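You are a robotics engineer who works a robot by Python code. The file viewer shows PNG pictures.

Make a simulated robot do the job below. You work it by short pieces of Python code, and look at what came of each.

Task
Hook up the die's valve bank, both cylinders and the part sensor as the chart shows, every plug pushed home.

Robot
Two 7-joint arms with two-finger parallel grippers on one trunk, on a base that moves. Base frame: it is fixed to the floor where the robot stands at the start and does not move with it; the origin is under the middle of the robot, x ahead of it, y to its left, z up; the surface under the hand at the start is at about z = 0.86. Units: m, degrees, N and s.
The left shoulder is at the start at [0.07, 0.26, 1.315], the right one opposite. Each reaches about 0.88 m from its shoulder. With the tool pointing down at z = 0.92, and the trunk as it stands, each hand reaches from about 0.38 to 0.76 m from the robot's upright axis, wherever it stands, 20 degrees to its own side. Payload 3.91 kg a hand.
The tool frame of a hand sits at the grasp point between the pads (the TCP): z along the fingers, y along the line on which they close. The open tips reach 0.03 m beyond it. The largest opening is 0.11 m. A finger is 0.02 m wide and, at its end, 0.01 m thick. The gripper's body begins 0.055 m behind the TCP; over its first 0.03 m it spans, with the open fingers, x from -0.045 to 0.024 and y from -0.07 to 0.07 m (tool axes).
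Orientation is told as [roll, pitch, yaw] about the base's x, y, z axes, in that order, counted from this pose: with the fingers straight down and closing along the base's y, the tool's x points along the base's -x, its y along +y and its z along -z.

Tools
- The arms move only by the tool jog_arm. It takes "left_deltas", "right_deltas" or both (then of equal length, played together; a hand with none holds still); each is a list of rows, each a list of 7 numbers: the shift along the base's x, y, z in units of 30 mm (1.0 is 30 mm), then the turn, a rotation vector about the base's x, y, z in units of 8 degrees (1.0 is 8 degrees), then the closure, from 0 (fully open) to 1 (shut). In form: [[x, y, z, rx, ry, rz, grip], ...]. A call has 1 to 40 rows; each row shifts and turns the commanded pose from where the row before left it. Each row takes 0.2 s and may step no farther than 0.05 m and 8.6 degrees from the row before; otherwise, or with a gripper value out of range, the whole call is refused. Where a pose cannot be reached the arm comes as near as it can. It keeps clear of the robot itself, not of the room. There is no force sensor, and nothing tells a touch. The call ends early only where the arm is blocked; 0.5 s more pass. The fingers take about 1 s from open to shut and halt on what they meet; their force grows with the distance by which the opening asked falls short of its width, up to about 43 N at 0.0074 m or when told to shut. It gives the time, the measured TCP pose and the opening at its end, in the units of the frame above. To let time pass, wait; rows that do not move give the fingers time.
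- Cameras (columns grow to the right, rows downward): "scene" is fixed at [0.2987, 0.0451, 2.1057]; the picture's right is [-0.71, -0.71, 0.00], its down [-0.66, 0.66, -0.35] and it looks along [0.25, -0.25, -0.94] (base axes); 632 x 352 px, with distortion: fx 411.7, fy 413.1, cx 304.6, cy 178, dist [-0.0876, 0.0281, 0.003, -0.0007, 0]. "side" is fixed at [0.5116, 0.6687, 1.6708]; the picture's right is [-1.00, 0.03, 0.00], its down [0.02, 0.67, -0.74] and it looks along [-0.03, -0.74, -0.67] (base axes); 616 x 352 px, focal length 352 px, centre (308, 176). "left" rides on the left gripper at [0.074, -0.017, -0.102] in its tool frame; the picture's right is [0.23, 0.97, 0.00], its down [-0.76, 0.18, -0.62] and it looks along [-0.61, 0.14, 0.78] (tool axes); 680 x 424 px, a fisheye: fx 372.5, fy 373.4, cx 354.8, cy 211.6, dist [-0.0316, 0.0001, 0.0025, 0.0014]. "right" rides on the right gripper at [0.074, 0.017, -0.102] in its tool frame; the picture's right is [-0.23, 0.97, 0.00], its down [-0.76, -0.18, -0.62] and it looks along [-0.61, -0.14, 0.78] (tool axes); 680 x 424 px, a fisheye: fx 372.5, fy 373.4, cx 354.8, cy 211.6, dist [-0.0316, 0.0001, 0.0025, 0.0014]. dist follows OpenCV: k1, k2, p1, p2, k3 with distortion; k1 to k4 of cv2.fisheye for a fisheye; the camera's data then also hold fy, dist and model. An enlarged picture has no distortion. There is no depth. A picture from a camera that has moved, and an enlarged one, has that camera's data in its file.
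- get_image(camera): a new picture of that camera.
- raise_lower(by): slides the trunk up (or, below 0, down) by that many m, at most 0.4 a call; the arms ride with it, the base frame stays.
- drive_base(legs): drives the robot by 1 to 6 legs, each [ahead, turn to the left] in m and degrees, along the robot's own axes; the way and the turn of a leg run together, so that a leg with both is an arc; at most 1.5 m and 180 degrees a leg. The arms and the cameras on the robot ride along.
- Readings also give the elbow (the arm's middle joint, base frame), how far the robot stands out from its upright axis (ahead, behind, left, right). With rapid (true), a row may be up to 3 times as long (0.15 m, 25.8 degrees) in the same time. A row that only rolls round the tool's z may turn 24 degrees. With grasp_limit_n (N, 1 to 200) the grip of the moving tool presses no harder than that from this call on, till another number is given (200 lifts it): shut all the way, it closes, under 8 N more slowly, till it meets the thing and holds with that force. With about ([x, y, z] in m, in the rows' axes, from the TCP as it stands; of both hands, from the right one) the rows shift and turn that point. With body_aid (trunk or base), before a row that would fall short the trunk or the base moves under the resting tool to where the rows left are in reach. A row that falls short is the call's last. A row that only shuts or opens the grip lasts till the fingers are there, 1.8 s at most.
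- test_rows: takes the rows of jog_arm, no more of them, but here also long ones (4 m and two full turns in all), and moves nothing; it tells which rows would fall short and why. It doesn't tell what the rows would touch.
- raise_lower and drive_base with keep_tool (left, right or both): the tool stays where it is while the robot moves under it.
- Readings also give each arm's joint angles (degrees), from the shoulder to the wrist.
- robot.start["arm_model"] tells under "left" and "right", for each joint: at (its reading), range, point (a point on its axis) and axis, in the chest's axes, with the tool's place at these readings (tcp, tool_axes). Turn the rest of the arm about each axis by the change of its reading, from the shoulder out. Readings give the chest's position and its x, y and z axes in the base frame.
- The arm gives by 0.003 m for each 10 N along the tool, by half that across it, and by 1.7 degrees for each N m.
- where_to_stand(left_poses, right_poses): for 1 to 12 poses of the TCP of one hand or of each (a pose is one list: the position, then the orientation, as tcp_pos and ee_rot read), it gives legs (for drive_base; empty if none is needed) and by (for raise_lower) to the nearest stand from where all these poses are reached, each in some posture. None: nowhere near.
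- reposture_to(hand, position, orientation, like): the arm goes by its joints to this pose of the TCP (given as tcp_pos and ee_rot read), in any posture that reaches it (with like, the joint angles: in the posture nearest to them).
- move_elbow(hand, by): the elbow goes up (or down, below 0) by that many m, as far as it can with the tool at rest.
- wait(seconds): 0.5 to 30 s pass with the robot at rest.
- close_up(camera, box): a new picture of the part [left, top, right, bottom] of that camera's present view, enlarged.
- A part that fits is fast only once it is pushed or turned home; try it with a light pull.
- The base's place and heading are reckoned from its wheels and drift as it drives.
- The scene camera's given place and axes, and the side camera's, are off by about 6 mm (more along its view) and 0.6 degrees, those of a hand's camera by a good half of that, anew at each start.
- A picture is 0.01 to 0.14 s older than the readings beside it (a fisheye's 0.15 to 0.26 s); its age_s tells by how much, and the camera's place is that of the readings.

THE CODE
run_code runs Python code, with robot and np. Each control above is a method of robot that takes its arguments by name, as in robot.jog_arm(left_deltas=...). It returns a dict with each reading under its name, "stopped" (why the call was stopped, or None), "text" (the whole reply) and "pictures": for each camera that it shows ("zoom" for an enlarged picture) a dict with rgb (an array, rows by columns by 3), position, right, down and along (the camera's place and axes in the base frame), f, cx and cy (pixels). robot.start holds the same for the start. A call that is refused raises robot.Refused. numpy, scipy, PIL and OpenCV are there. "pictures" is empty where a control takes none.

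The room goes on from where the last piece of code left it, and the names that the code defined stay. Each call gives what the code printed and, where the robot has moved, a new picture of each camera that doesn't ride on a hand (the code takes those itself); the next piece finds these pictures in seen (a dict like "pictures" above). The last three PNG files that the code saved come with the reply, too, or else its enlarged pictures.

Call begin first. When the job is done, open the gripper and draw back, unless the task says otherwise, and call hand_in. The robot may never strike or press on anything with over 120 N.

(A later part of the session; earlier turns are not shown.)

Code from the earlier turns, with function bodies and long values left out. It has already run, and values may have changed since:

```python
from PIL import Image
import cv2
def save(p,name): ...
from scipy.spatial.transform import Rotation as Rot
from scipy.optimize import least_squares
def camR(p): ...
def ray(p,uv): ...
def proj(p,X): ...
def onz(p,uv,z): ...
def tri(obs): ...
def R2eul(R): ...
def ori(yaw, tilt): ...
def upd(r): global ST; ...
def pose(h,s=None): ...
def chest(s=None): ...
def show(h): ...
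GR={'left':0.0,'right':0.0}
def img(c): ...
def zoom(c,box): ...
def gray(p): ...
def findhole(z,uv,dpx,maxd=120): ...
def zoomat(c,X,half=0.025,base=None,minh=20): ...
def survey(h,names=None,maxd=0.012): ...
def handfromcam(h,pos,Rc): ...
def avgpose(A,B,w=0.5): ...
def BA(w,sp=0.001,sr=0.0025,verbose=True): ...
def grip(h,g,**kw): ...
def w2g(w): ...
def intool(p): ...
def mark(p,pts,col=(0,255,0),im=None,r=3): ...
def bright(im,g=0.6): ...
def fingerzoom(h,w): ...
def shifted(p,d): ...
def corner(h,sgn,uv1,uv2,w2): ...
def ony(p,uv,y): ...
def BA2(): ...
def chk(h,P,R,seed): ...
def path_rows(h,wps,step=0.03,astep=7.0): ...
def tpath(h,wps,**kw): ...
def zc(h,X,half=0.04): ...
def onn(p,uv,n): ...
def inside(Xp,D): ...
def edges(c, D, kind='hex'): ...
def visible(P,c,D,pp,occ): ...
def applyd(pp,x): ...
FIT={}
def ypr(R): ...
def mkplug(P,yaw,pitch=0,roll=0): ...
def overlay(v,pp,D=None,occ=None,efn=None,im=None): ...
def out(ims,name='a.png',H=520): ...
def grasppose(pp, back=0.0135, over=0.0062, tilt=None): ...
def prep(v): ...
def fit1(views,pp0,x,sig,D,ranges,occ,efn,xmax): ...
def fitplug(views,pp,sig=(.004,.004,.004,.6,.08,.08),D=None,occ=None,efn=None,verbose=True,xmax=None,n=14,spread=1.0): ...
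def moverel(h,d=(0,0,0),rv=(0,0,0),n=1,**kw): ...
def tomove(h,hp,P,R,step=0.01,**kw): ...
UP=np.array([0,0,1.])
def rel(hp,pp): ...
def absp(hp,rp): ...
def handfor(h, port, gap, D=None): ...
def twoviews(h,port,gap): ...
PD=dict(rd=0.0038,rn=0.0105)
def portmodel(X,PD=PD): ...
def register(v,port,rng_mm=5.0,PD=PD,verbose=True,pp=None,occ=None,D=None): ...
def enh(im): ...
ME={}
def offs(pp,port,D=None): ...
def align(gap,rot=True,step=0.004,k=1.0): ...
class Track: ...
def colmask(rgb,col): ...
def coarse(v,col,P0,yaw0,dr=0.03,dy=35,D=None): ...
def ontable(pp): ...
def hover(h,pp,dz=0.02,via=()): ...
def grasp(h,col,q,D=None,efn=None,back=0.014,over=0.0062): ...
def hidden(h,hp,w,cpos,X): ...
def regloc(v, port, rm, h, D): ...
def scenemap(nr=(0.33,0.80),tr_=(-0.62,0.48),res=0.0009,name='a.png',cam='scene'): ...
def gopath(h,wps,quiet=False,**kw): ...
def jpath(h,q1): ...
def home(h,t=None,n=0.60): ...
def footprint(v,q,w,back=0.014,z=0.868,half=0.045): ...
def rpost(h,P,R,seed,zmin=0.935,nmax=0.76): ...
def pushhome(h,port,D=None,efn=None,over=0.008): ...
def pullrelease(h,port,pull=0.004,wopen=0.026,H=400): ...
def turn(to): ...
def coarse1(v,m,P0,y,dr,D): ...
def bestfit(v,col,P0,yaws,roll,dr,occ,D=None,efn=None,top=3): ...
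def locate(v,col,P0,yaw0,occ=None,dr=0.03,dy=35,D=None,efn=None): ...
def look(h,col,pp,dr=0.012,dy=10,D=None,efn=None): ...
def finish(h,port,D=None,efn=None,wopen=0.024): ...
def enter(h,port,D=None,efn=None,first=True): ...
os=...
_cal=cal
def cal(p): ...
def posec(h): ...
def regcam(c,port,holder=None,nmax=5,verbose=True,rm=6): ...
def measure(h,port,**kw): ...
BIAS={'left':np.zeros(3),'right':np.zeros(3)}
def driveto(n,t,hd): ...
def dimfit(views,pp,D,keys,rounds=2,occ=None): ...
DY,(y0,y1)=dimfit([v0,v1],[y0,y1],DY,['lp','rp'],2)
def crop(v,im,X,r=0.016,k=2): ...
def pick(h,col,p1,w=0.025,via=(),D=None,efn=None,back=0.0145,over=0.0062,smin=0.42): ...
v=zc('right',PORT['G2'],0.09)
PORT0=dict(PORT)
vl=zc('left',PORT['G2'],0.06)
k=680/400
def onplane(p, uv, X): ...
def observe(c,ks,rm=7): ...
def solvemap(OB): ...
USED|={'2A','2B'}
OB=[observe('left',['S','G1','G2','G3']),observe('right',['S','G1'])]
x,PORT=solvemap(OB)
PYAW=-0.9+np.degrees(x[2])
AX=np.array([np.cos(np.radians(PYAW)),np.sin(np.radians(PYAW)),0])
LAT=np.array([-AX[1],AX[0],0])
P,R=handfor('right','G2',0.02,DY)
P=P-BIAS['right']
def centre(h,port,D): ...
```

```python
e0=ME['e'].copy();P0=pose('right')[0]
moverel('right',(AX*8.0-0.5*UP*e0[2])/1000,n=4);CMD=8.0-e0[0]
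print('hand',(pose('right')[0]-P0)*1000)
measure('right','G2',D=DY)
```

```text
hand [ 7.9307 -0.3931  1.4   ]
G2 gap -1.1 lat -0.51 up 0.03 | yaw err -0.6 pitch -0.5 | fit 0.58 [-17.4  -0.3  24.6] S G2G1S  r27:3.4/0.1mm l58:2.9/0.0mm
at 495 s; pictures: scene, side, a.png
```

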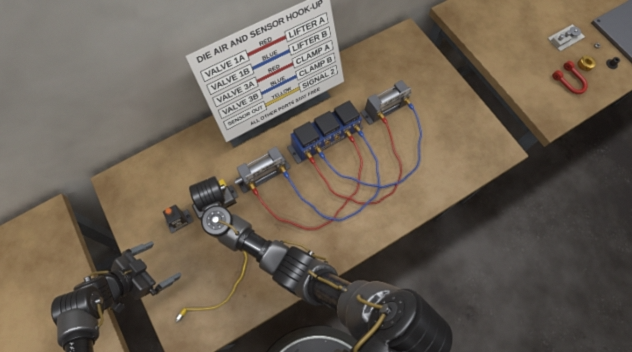

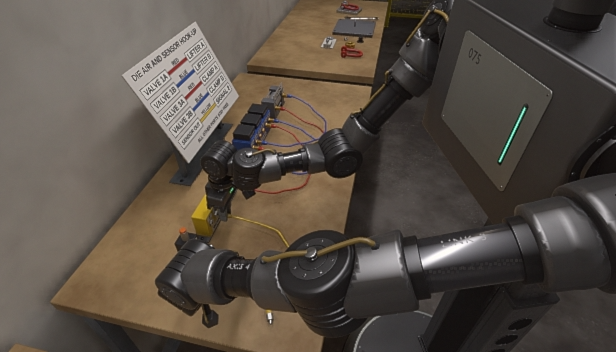

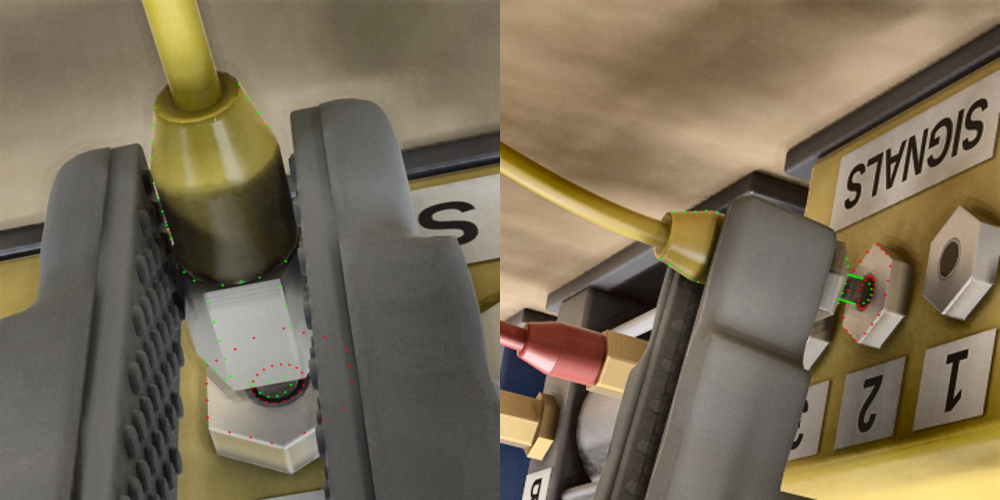

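```python
def pushshort(h,port,D,cmd,maxover=8.0):
    dep=-ME['e'][0];seated=0
    for i in range(7):
        st=min(2.5,maxover-(cmd-dep))
        if st<0.8: break
        r=moverel(h,AX*st/1000,n=2);cmd+=st
        e,a=measure(h,port,D=D,sig=(.002,.001,.001,.05,.02,.02),update=False);dep=float(np.clip(-e[0],0,D['lp']*1000));print('   asked %.1f'%cmd,'tcp',(pose(h)[0]*1000).round(1),R2eul(pose(h)[1])[1].round(1))
        if r.get('stopped') or cmd>D['lp']*1000+maxover-0.5: break
    ME['over']=float(np.clip(cmd-dep,0,maxover+1))/1000;return cmd,dep
CMD,dep=pushshort('right','G2',DY,CMD);print(CMD,dep)
```

```text
G2 gap -2.9 lat -0.34 up -0.07 | yaw err -0.5 pitch -0.8 | fit 0.54 [-17.5  -0.3  24.8] S G2G1S  r25:2.8/0.3mm l54:2.6/0.1mm
   asked 7.4 tcp [716.4 145.9 933.3] -5.3
G2 gap -3.6 lat -0.15 up 0.42 | yaw err -0.3 pitch -0.5 | fit 0.52 [-17.4  -0.2  24.1] S G2G1S  r21:2.5/0.7mm l48:2.7/0.1mm
   asked 9.9 tcp [717.7 146.2 934.3] -5.0
G2 gap -4.0 lat 0.02 up 0.75 | yaw err -0.0 pitch -0.1 | fit 0.54 [-17.1   0.   23.5] S G2G1S  r19:2.3/0.6mm l45:2.7/0.0mm
   asked 11.6 tcp [718.8 145.  933.7] -4.9
11.562711092768073 3.956239908020867
at 497 s; pictures: scene, side, a.png
```

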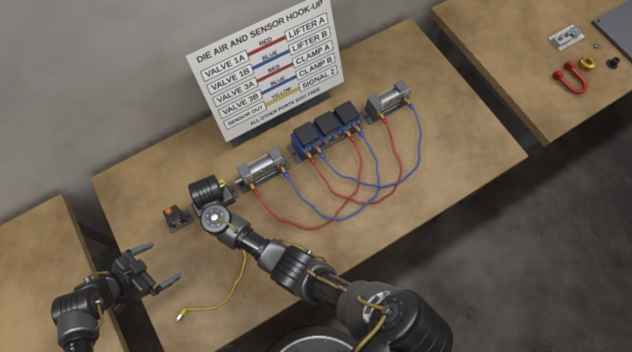

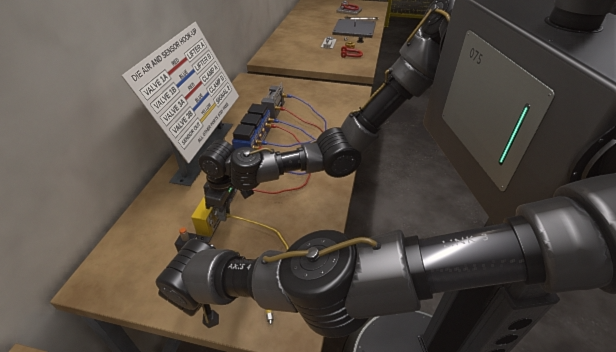

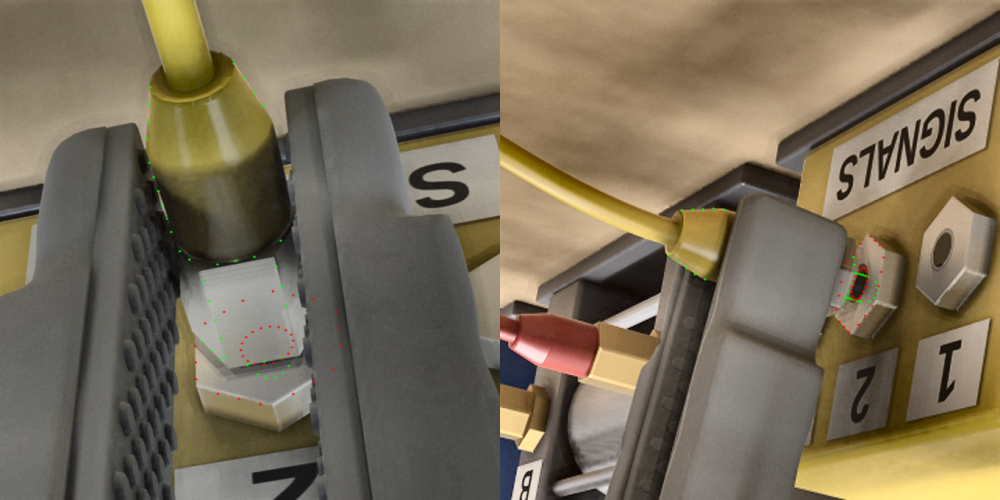

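```python
def sidez(port,o='left',half=0.018): return enh(zc(o,PORT[port]-AX*0.005,half)['rgb'])
ims=[sidez('G2')]
for i in range(2):
    moverel('right',AX*0.0015,n=2);CMD+=1.5
    e,a=measure('right','G2',D=DY,sig=(.002,.001,.001,.05,.02,.02),update=False);print('   asked %.1f'%CMD,'tcp',(pose('right')[0]*1000).round(1),R2eul(pose('right')[1])[1].round(1))
    ims.append(sidez('G2'))
    if -e[0]>8: break
out(ims,H=420)
```

```text
regloc: too little visible right 8
G2 gap -7.1 lat -0.30 up 0.42 | yaw err -0.4 pitch -0.7 | fit 0.66 [-17.1  -0.1  23.7] S G1S  l14:2.3/0.2mm
   asked 13.1 tcp [721.4 146.4 933.3] -5.1
regloc: too little visible right 8
regloc: too little visible left 12
G2 gap -7.9 lat 0.03 up -0.17 | yaw err 0.0 pitch -1.3 | fit 0.64 [-17.    0.1  24.3] S G1S 
   asked 14.6 tcp [721.9 145.6 933.6] -5.1
at 499 s; pictures: scene, side, a.png
```

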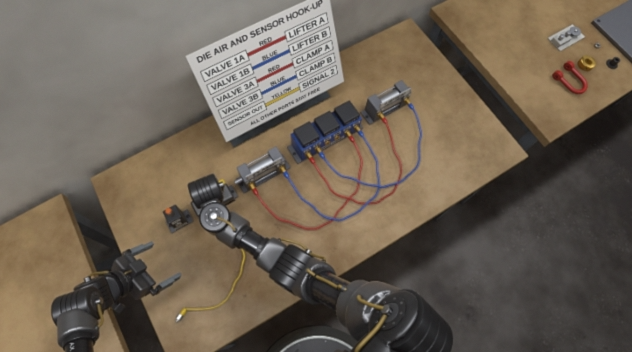

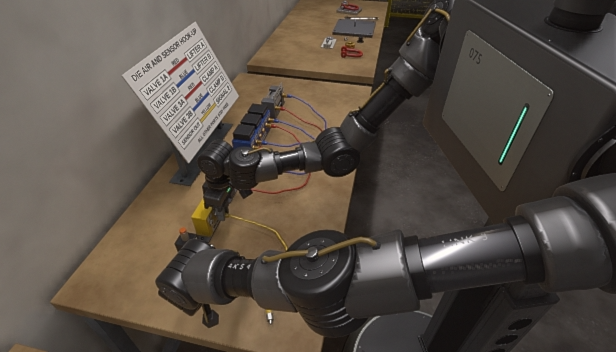

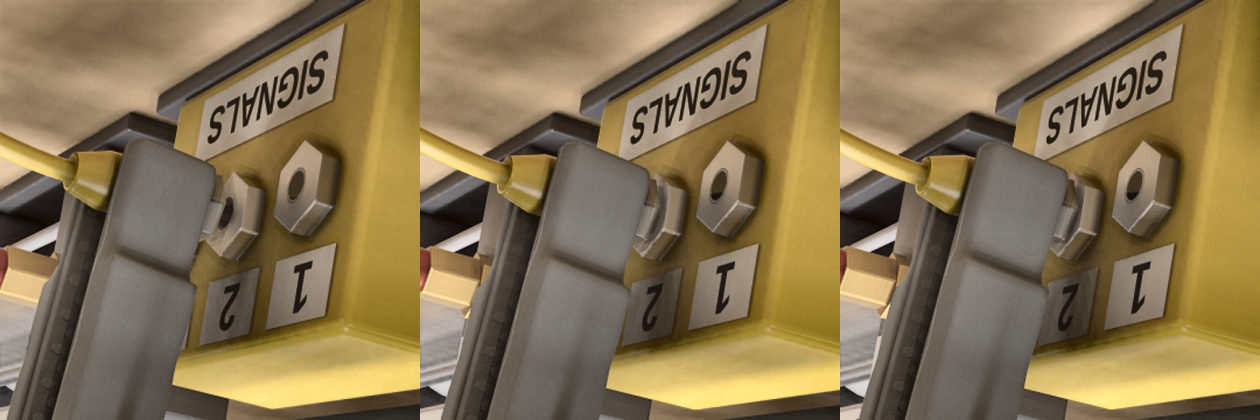

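```python
ims=[]
for i in range(3):
    moverel('right',AX*0.0013,n=2);CMD+=1.3
    e,a=measure('right','G2',D=DY,sig=(.002,.001,.001,.05,.02,.02),update=False);print('   asked %.1f'%CMD,'tcp',(pose('right')[0]*1000).round(1),R2eul(pose('right')[1])[1].round(1))
    ims.append(sidez('G2')[130:560,130:560])
out(ims,H=380)
```

```text
regloc: too little visible right 8
regloc: too little visible left 7
G2 gap -8.7 lat 0.15 up -0.15 | yaw err -0.2 pitch -1.3 | fit 0.64 [-16.8   0.1  24. ] S G1S 
   asked 15.9 tcp [721.9 145.6 933.7] -5.1
regloc: too little visible right 7
regloc: too little visible left 2
G2 gap -9.5 lat 0.17 up 0.05 | yaw err -0.8 pitch -0.8 | fit 0.62 [-17.2  -0.3  23.5] S G1S 
   asked 17.2 tcp [721.9 145.6 933.7] -5.0
regloc: too little visible right 8
regloc: too little visible left 1
G2 gap -9.1 lat 0.64 up 0.15 | yaw err -0.7 pitch -1.8 | fit 0.61 [-16.7  -0.1  23.1] S G1S 
   asked 18.5 tcp [722.  145.6 933.7] -4.9
at 500 s; pictures: scene, side, a.png
```

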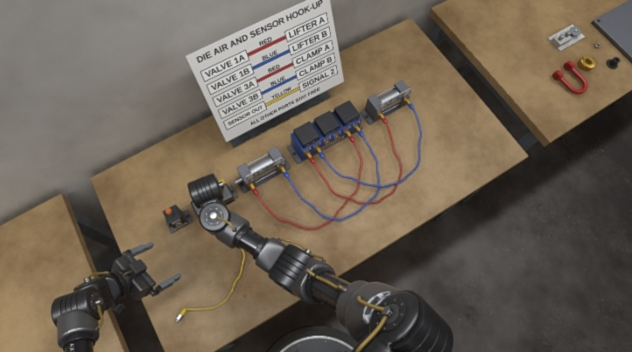

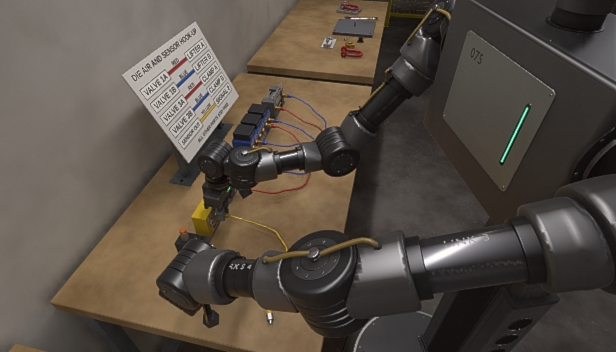

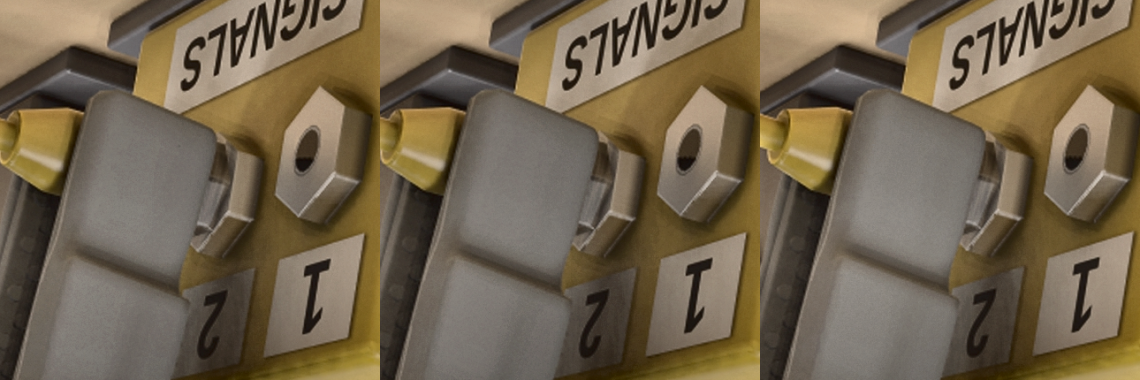

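```python
ME['over']=0.0095
print(pullrelease('right','G2',pull=0.0035,wopen=0.028,H=520))
```

```text
hand moved under pull -0.6 mm
True
at 504 s; pictures: scene, side, b.png
```

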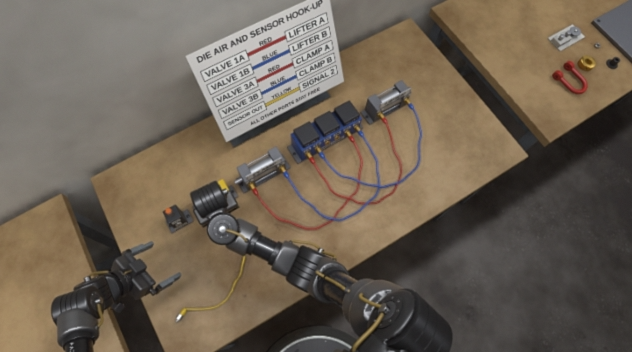

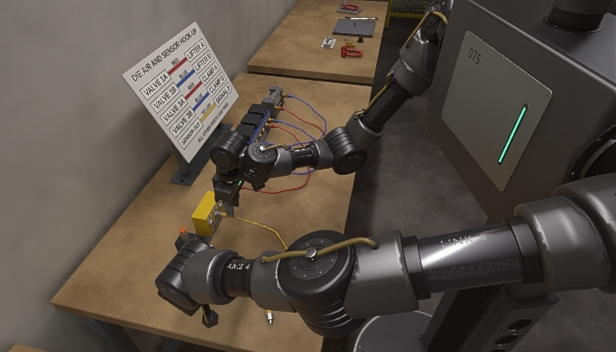

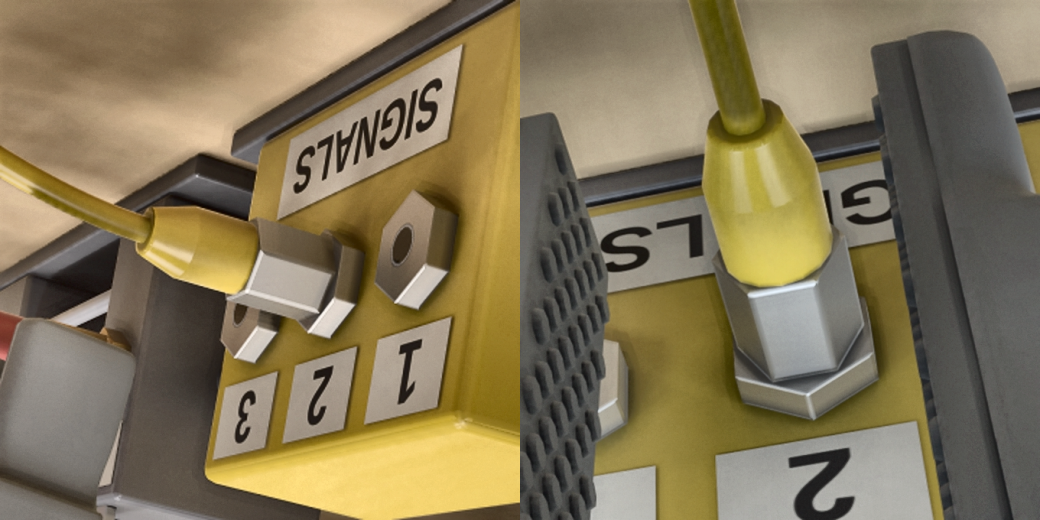

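```python
BIAS0=dict(BIAS);BIAS={'left':np.zeros(3),'right':np.zeros(3)}
gopath('left',[((0.56,0.50,1.06),ori(-55,35)),((0.36,0.66,1.09),ori(-20,15))])
s=img('scene');z=zoom('scene',[160,280,240,335]);save(z,'a.png')
g=(np.array([6,-7.7,0])/1000)
print(onz(s,(180,317),0.868)+g,onz(s,(186,310),0.868)+g)
GR['right']=w2g(0.032)
wp=[((0.62,0.24,0.97),ori(30,10)),((0.53,0.36,0.945),ori(90,6)),((0.51,0.385,0.93),ori(115,6)),((0.51,0.385,0.892),ori(115,6))]
tpath('right',wp)
```

```text
left [0.3577 0.6619 1.0885] [  0.2 -15.1 -20.1] w 0.1095 q [ 70.9  60.3 -81.3 120.4 -73.  -16.7 105. ] elb [0.108 0.828 1.36 ]
[0.5006 0.3985 0.868 ] [0.5094 0.3748 0.868 ]
20 right hand would fall short: row 11, 14, 15, 16, 17, 18, 19, 20 (row 11: the arm would meet the robot's body; short by 0.016 m and 6.0 degrees; another posture of the arm reaches the last pose; with body_aid the robot looks for a place from which the rows are in reach)
at 508 s; pictures: scene, side, a.png
```

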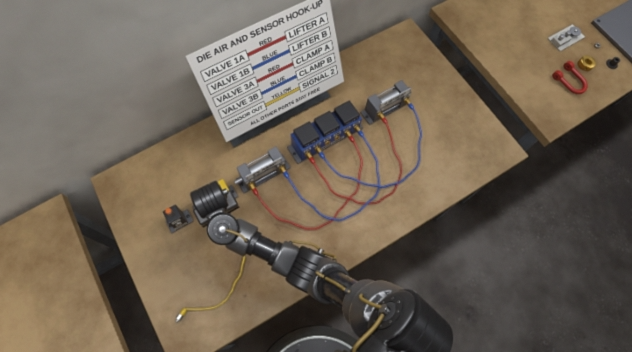

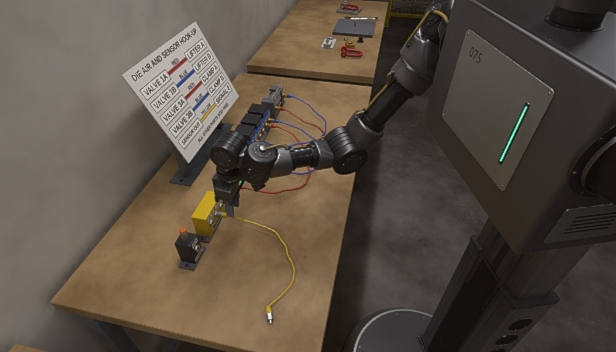

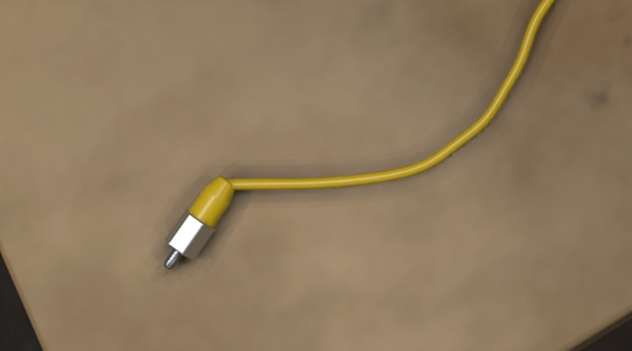

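```python
A_=onz(z,(180,251),0.868)+g;B_=onz(z,(223,182),0.868)+g;yy=np.degrees(np.arctan2(*(A_-B_)[1::-1]));print(A_,yy)
Rh=Rot.from_euler('z',20,degrees=True).as_matrix();c0=chest()[0]*[1,1,0]
gopath('right',[((0.64,0.13,1.0),ori(10,25)),(c0+Rh@[0.51,-0.30,1.03],ori(20,35))])
rpost('right',c0+Rh@[0.44,-0.28,1.05],ori(50,15),[70,50,-85,105,-60,-20,110])
G,RG=grasppose(mkplug(A_,yy),0.016)
gopath('right',[((0.52,0.30,1.0),ori(90,10)),(G+[0,0,0.045],RG)])
v1=zc('right',A_,0.055)
p1=locate(v1,'yellow',A_,yy,dr=0.02,dy=10,D=DY)
out([overlay(v1,p1,DY)],H=450)
```

```text
[0.4969 0.4059 0.868 ] 120.17342677832345
right [0.6315 0.0886 1.0321] [ -0.1 -35.1  20.5] w 0.0325 q [  5.5  -1.2   0.2 118.2  35.6 -88.4 -36.5] elb [0.265 0.004 1.05 ]
ik [ 77.  52. -99. 123. -65. -26. 125.] 0.0
joint path tip range [0.564 0.087 1.007] [0.719 0.381 1.252]
right [0.5586 0.0822 1.0496] [  0.1 -15.2  49.9] w 0.0325 q [ 78.2  51.9 -99.8 123.8 -65.2 -26.2 126.5] elb [ 0.537 -0.2    1.361]
right [0.5057 0.3882 0.9374] [ -0.2  -5.9 120.5] w 0.0325 q [  73.4   -4.8 -111.4   66.6  -60.    -5.1   62.1] elb [0.518 0.154 1.303]
fit 0.57 (col 0.94) [0.5127 0.3988 0.87  ] [115.74   0.65  -2.7 ]
at 517 s; pictures: scene, side, a.png
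```

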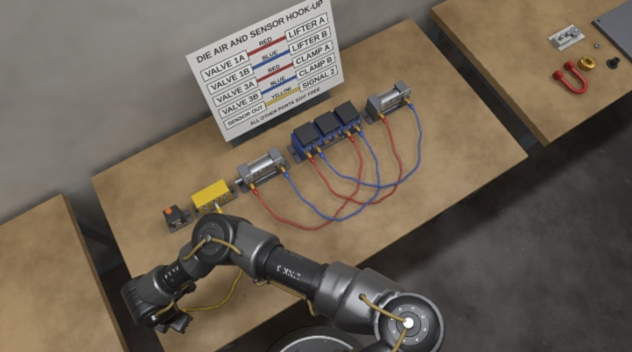

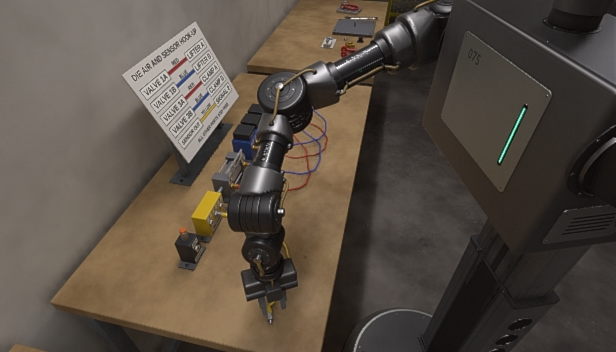

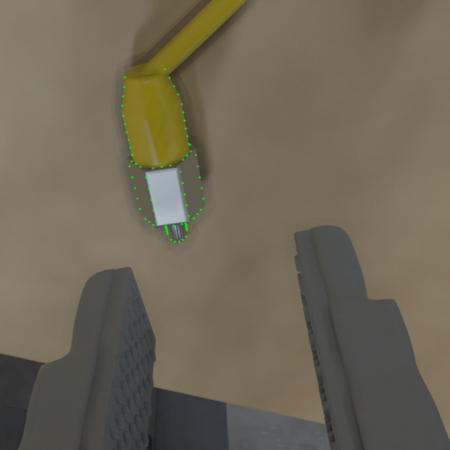

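```python
p=pick('right','yellow',p1,w=0.03,D=DY,back=0.016);show('right')
P,R=handfor('right','S',0.022,DY);P0,Ra=pose('right')
wp=[(P0+UP*0.04,Ra),((0.57,0.34,0.96),ori(60,6)),((0.63,0.285,0.955),ori(15,6)),((0.665,P[1],0.94),R),(P,R)]
tpath('right',wp+[(P+AX*0.04,R)])
wl_=[((0.50,0.58,1.05),ori(-50,35)),((0.625,0.47,0.99),ori(-70,45))]
tpath('left',wl_)
```

```text
right [0.5223 0.3833 0.9164] [ -0.1  -5.8 115.7] w 0.0306 q [  70.9   -4.8 -111.9   60.9  -58.2   -4.6   61.6] elb [0.514 0.148 1.289]
fit 0.55 (col 0.81) [0.513  0.3999 0.8694] [116.2    0.11  -1.54] in tool [-14.2   0.6  48.5]
fit 0.58 (col 0.79) [0.512  0.4008 0.8691] [115.84  -0.18  -1.34] in tool [-15.1   0.7  37.9]
fit 0.61 (col 0.79) [0.5119 0.3994 0.8681] [115.77  -0.39   2.04] in tool [-14.4   0.6  25.4]
residual [ 0.2 -1.7 -0.2]
fit 0.61 (col 0.78) [0.5111 0.3995 0.8689] [115.63  -0.34   1.27] in tool [-16.8  -0.5  24.1]
width 0.0151
fit 0.67 pos [0.5108 0.3994 0.8697] ypr [115.64  -0.8    1.04] sd [0.18 0.45 0.46] [1.1 0.4 0.3]
hold [-16.8   0.1  23.6]
right [0.5187 0.3825 0.8912] [  0.   -5.7 115.7] w 0.0151 q [  68.2   -6.1 -113.2   56.2  -56.2   -4.1   58.9] elb [0.502 0.154 1.274]
23 every row is in reach
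12 every row is in reach
at 521 s; pictures: scene, side, a.png
```

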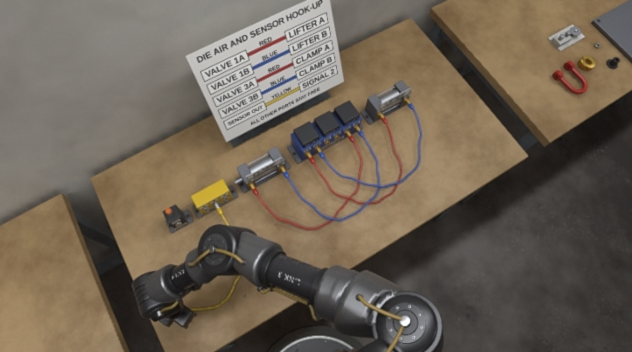

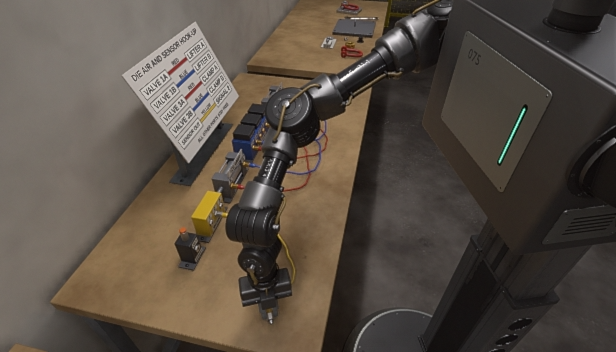

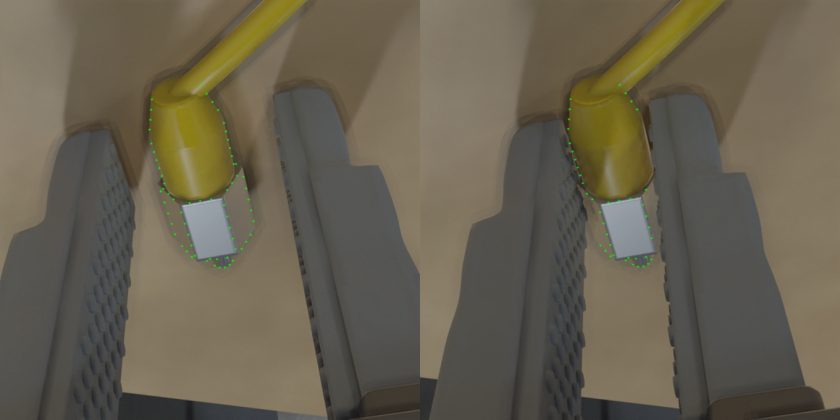

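```python
gopath('right',wp,step=0.016,astep=6)
gopath('left',wl_)
measure('right','S',D=DY,verbose=True)
s2=img('side');u=proj(s2,(0.74,0.28,0.96))[0];zs=zoom('side',[u[0]-50,u[1]-35,u[0]+50,u[1]+35])
out([img('left')['rgb'][::-1,::-1],zs['rgb']],'b.png',H=352)
```

```text
right [0.6946 0.2706 0.9335] [-0.1 -6.7 -1. ] w 0.0151 q [ 67.9   5.2 -90.4  39.3 -67.1 -17.3 142.4] elb [0.536 0.092 1.276]
left [0.6265 0.4712 0.9913] [ -0.1 -44.9 -69.7] w 0.1095 q [ 67.7  12.2 -91.2  42.6 -47.1  28.9  32.7] elb [0.336 0.628 1.28 ]
regcam right ['G1', 'G3'] d [-0.6  0.3 -0.1] [ 0.01  0.01 -0.02] res 0.1
regcam left ['S'] d [-1.  -0.4 -0.5] [ 0.02  0.03 -0.05] res 0.0
S gap 20.1 lat 0.16 up -0.45 | yaw err 0.9 pitch 1.2 | fit 0.60 [-18.5   0.   25.7] G1G3 S  r36:4.2/0.3mm l72:4.3/0.0mm
at 530 s; pictures: scene, side, a.png, b.png
```

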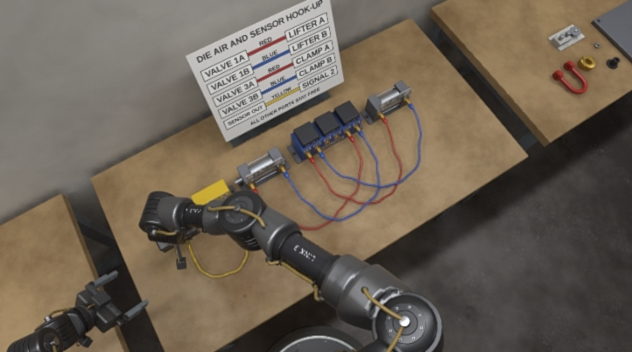

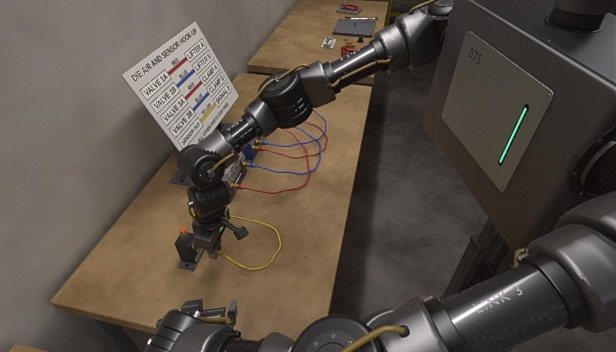

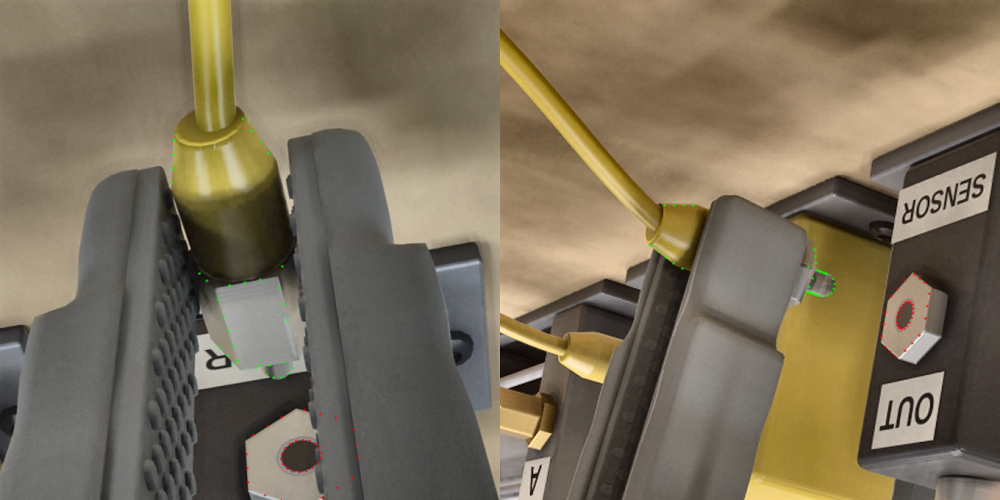

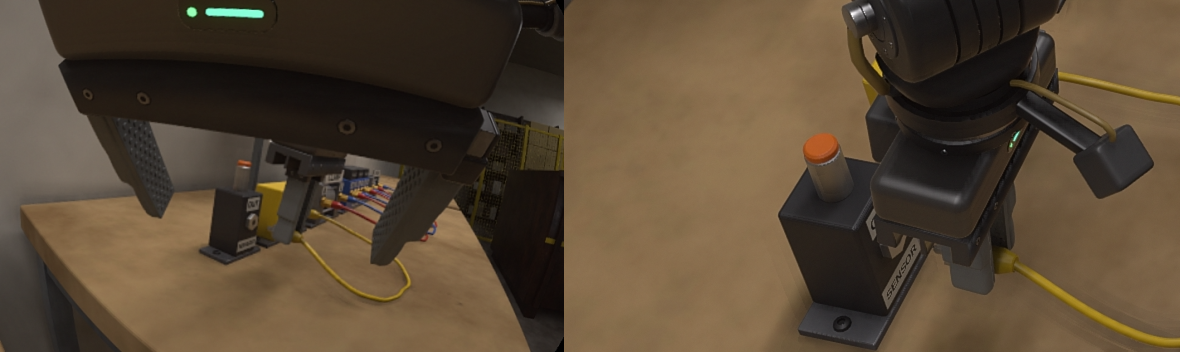

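```python
print(centre('right','S',DY))
v=zc('left',(0.735,0.275,0.965),0.06)
hp=ME['vo']['hp'];pts=[hp[0]+hp[1]@[x_,y_,-0.055] for x_ in (-0.045,0.024) for y_ in (0,0.07)]
im=mark(v,pts,(0,255,0),np.ascontiguousarray(enh(v['rgb'])))
out([im[::-1,::-1]],'b.png',H=520)
```

```text
move [17.1 -0.   1.1] [ 0.   1.2 -0.9]
S gap 2.8 lat -0.17 up -0.48 | yaw err -0.2 pitch 0.1 | fit 0.59 [-18.2   0.1  25.4] G1G3 SG3  r29:4.2/0.2mm l63:3.9/0.1mm
True
at 532 s; pictures: scene, side, a.png, b.png
```

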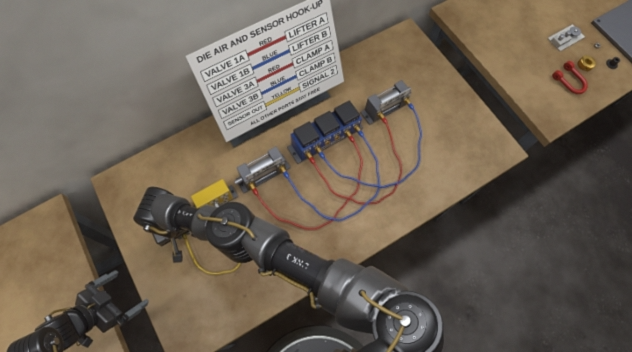

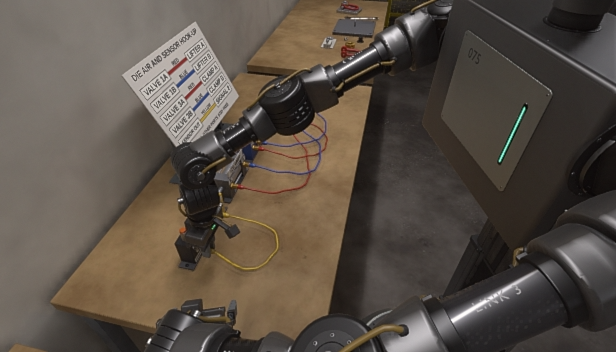

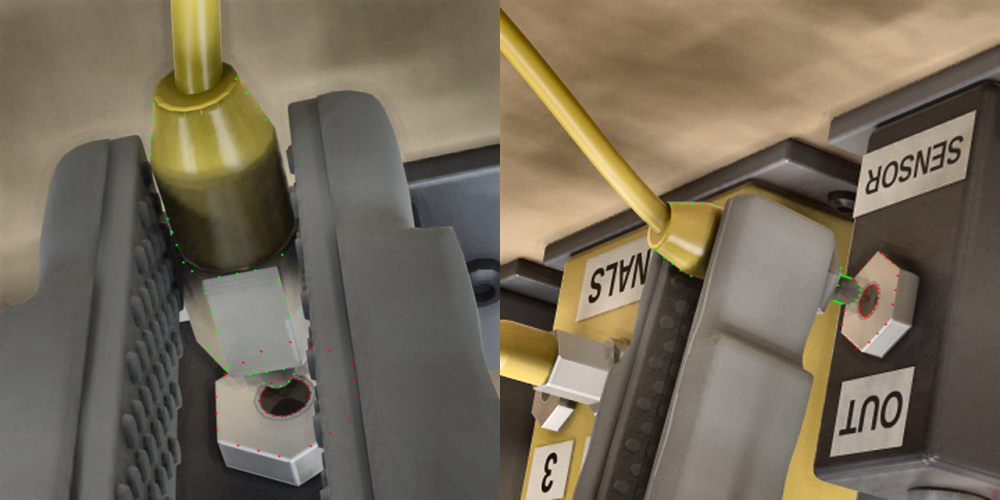

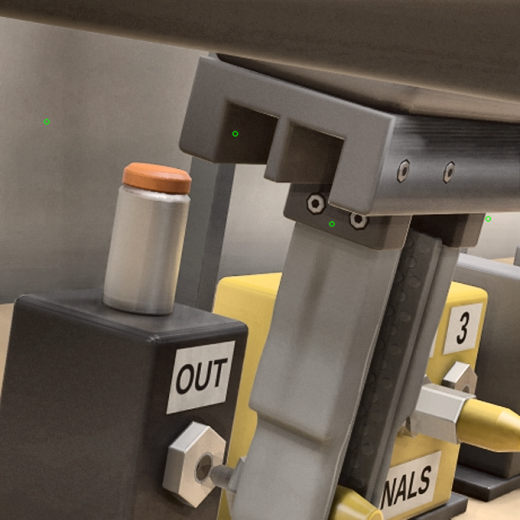

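```python
e0=ME['e'].copy()
moverel('right',(AX*7.5-0.5*(UP*e0[2]+LAT*e0[1]))/1000,n=4);CMD=7.5-e0[0]
e,a=measure('right','S',D=DY);print(CMD,(pose('right')[0]*1000).round(1))
if np.hypot(e[1],e[2])<1.0 and e[0]<-0.5:
    for st in (2.5,2.5,2.0,2.0,1.7,1.5,1.3):
        r=moverel('right',AX*st/1000,n=2);CMD+=st
        e,a=measure('right','S',D=DY,sig=(.002,.001,.001,.05,.02,.02),update=False);dep=float(np.clip(-e[0],0,9))
        print('   asked %.1f'%CMD,'tcp',(pose('right')[0]*1000).round(1),R2eul(pose('right')[1])[1].round(1))
        if r.get('stopped') or CMD-dep>9.5: break
out([sidez('S')],'b.png',H=450)
```

```text
S gap -2.6 lat -0.14 up 0.02 | yaw err -0.0 pitch -0.2 | fit 0.56 [-18.9  -0.3  26.4] G1G3 SG3  r28:3.6/0.5mm l46:3.1/0.1mm
4.7445732234632185 [716.9 270.5 933.9]
S gap -2.9 lat -0.10 up 0.86 | yaw err -0.4 pitch 0.8 | fit 0.56 [-18.2  -0.1  25.4] G1G3 G3  r27:3.1/0.5mm l43:3.1/0.6mm
   asked 7.2 tcp [718.1 271.8 935.2] -5.3
S gap -3.8 lat -0.17 up -0.09 | yaw err -0.7 pitch -0.8 | fit 0.62 [-17.6   0.   24.6] G1G3 G3  r22:3.0/0.5mm l33:3.2/0.6mm
   asked 9.7 tcp [719.8 271.3 935.2] -5.0
S gap -4.4 lat -0.19 up 0.12 | yaw err -0.9 pitch -0.8 | fit 0.64 [-17.9  -0.1  25. ] G1G3 G3  r19:3.3/0.3mm l27:3.1/0.7mm
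   asked 11.7 tcp [721.2 270.9 934.2] -4.7
regloc: too little visible right 8
regloc: too little visible left 8
S gap -7.7 lat 0.05 up -0.08 | yaw err -0.7 pitch -0.9 | fit 0.61 [-17.8  -0.1  25.7] G1G3 G3 
   asked 13.7 tcp [724.8 270.1 934.7] -5.0
regloc: too little visible right 8
regloc: too little visible left 2
S gap -8.8 lat 0.32 up -0.18 | yaw err -0.4 pitch -1.0 | fit 0.65 [-17.8  -0.   25.8] G1G3 G3 
   asked 15.4 tcp [725.  270.1 934.7] -4.9
regloc: too little visible right 8
regloc: too little visible left 1
S gap -9.0 lat 0.14 up -0.34 | yaw err -0.6 pitch -0.9 | fit 0.64 [-18.   -0.1  25.9] G1G3 G3 
   asked 16.9 tcp [725.  270.1 934.8] -4.8
regloc: too little visible right 8
regloc: too little visible left 0
S gap -9.0 lat 0.20 up -0.55 | yaw err -0.5 pitch -1.2 | fit 0.67 [-17.7  -0.   25.8] G1G3 G3 
   asked 18.2 tcp [725.1 270.1 934.8] -4.7
at 538 s; pictures: scene, side, a.png, b.png
```

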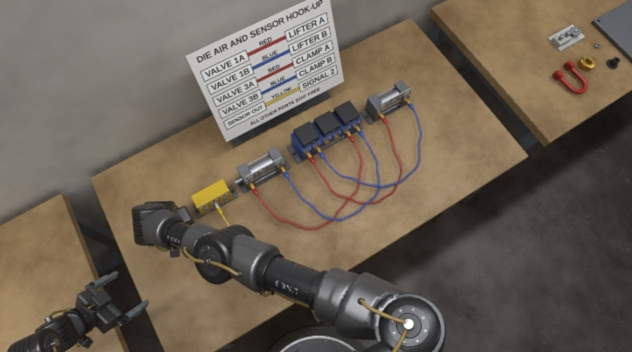

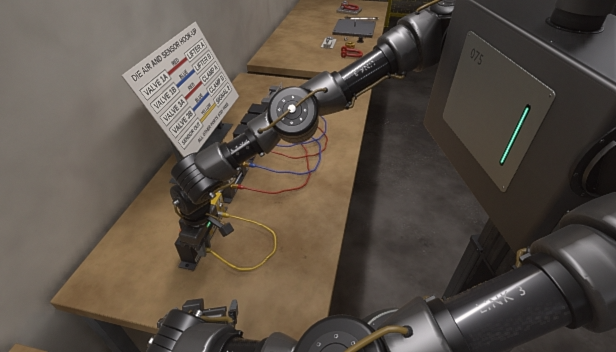

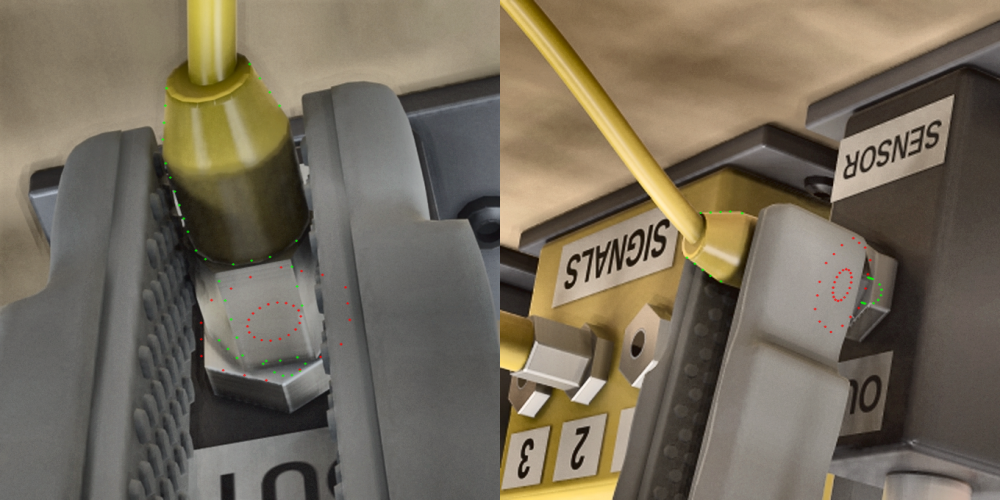

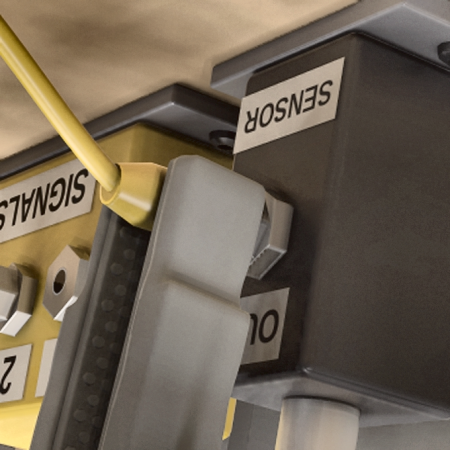

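```python
ME['over']=0.0092
print(pullrelease('right','S',pull=0.0035,wopen=0.03,H=500))
```

```text
hand moved under pull -0.6 mm
True
at 542 s; pictures: scene, side, b.png
```

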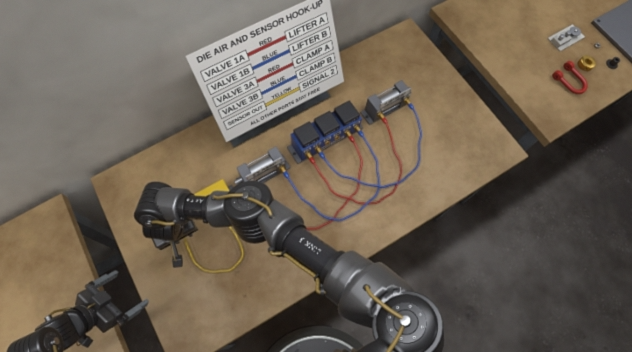

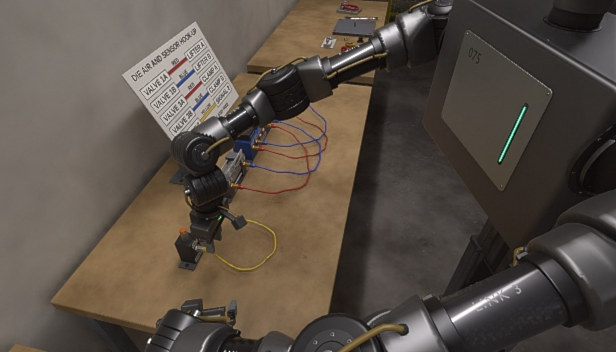

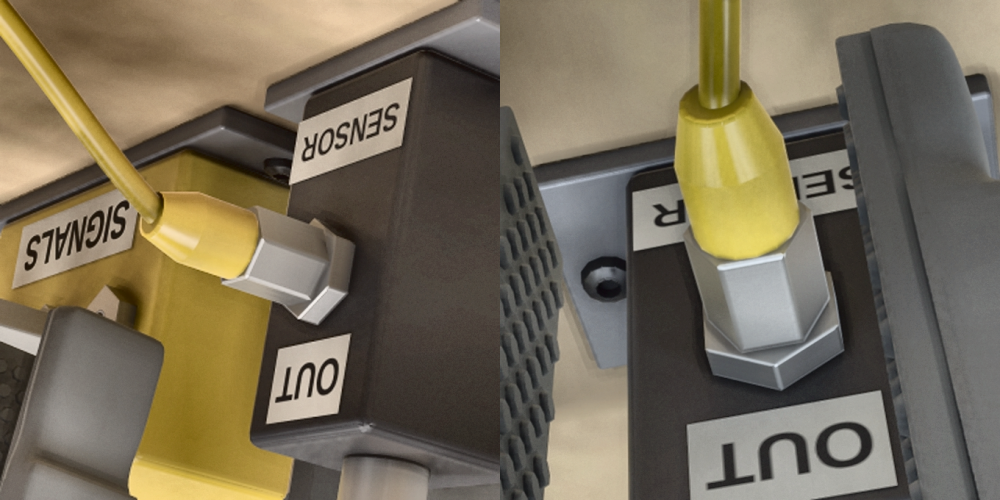

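```python
BIAS={'left':np.zeros(3),'right':np.zeros(3)}
gopath('left',[((0.50,0.58,1.07),ori(-50,30)),((0.34,0.66,1.09),ori(-20,15))])
gopath('right',[((0.64,0.22,1.05),ori(10,10))],quiet=True);GR['right']=0.0
gopath('right',[((0.60,-0.08,1.06),ori(0,12))])
def tile(k): return enh(zc('right',PORT[k]-AX*0.012,0.028)['rgb'][::-1,::-1].copy())
T1=[tile(k) for k in ('CA','CB','1A','1B')]
save(img('right'),'c.png')
gopath('right',[((0.52,-0.27,1.06),ori(-20,18))])
T2=[tile(k) for k in ('3A','3B','LA','LB')]
rs=lambda L:np.hstack([cv2.resize(i,(320,320),interpolation=cv2.INTER_AREA) for i in L])
Image.fromarray(np.vstack([rs(T1),rs(T2)])).save('a.png');os.remove('c.png')
```

```text
left [0.3394 0.6594 1.0897] [ -0.1 -15.  -20.1] w 0.1095 q [ 69.4  62.6 -79.2 124.6 -74.5 -16.8 107.1] elb [0.095 0.831 1.354]
right [ 0.5998 -0.0819  1.0561] [ -0.3 -11.9   0.1] w 0.1097 q [  81.6   69.  -102.7  118.2  -68.4  -23.3  156.5] elb [ 0.476 -0.293  1.392]
right [ 0.5219 -0.2688  1.0621] [  0.3 -17.7 -20.4] w 0.1097 q [  77.5  100.8 -105.5  122.4  -54.4  -27.3  145.3] elb [ 0.296 -0.394  1.419]
at 553 s; pictures: scene, side, a.png
```

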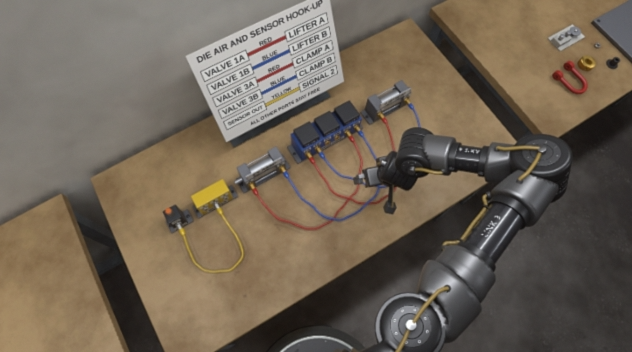

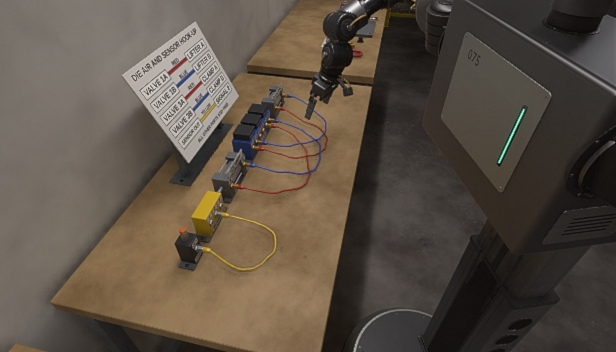

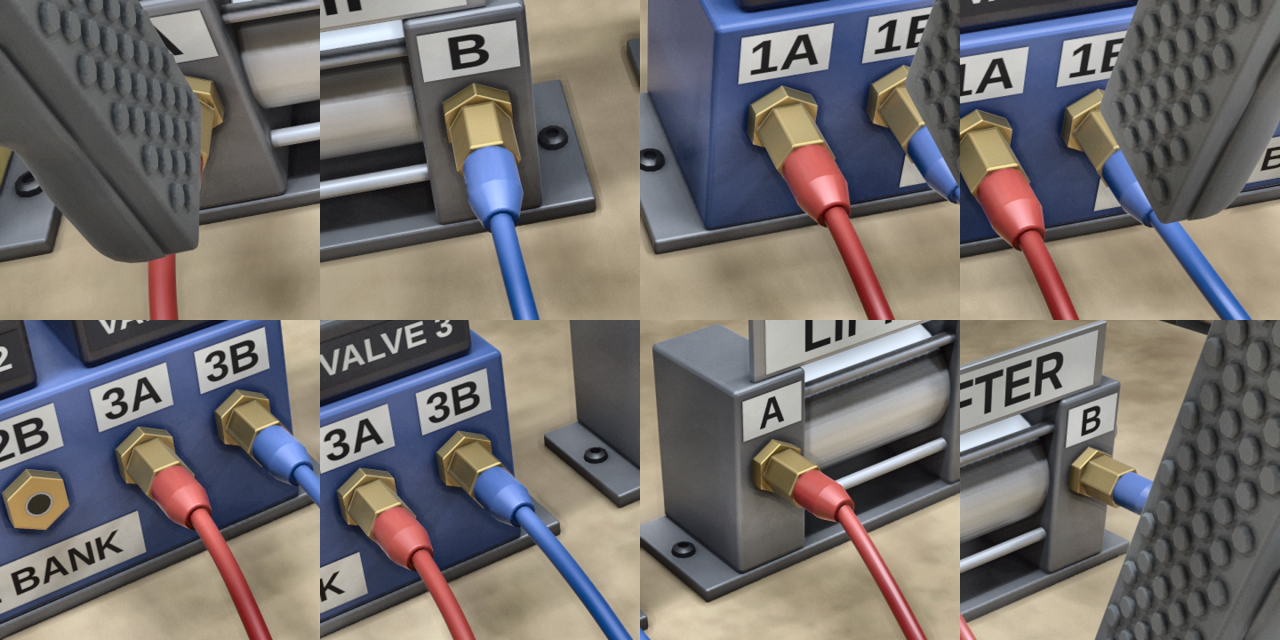

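```python
gopath('right',[((0.47,-0.20,1.09),ori(0,12))])
upd(robot.drive_base(legs=[[-0.25,0]]));show('left');show('right')
upd(robot.wait(seconds=3))
scenemap(nr=(0.42,0.84),tr_=(-0.64,0.36),res=0.0008)
s2=img('side');ims=[]
for k_,hf in (('CA',28),('G2',34)):
    u=proj(s2,PORT0[k_]-[0.01,0.0 if k_=='CA' else -0.06,0])[0];ims.append(zoom('side',[u[0]-hf*1.5,u[1]-hf,u[0]+hf*1.5,u[1]+hf])['rgb'])
out(ims,'b.png',H=352)
```

```text
right [ 0.469  -0.1992  1.0889] [ -0.1 -12.2  -0. ] w 0.1097 q [ 76.   99.9 -98.9 137.3 -64.9 -24.8 142.6] elb [ 0.303 -0.394  1.425]
left [0.1023 0.5705 1.0873] [ -0.1 -14.9 -19.9] w 0.1095 q [ 69.5  62.6 -79.1 124.7 -74.6 -16.7 107.2] elb [-0.144  0.74   1.356]
right [ 0.2346 -0.2876  1.0886] [ -0.2 -12.1   0.1] w 0.1097 q [ 76.   99.9 -98.9 137.3 -64.9 -24.8 142.6] elb [ 0.063 -0.482  1.425]
at 559 s; pictures: scene, side, a.png, b.png
```

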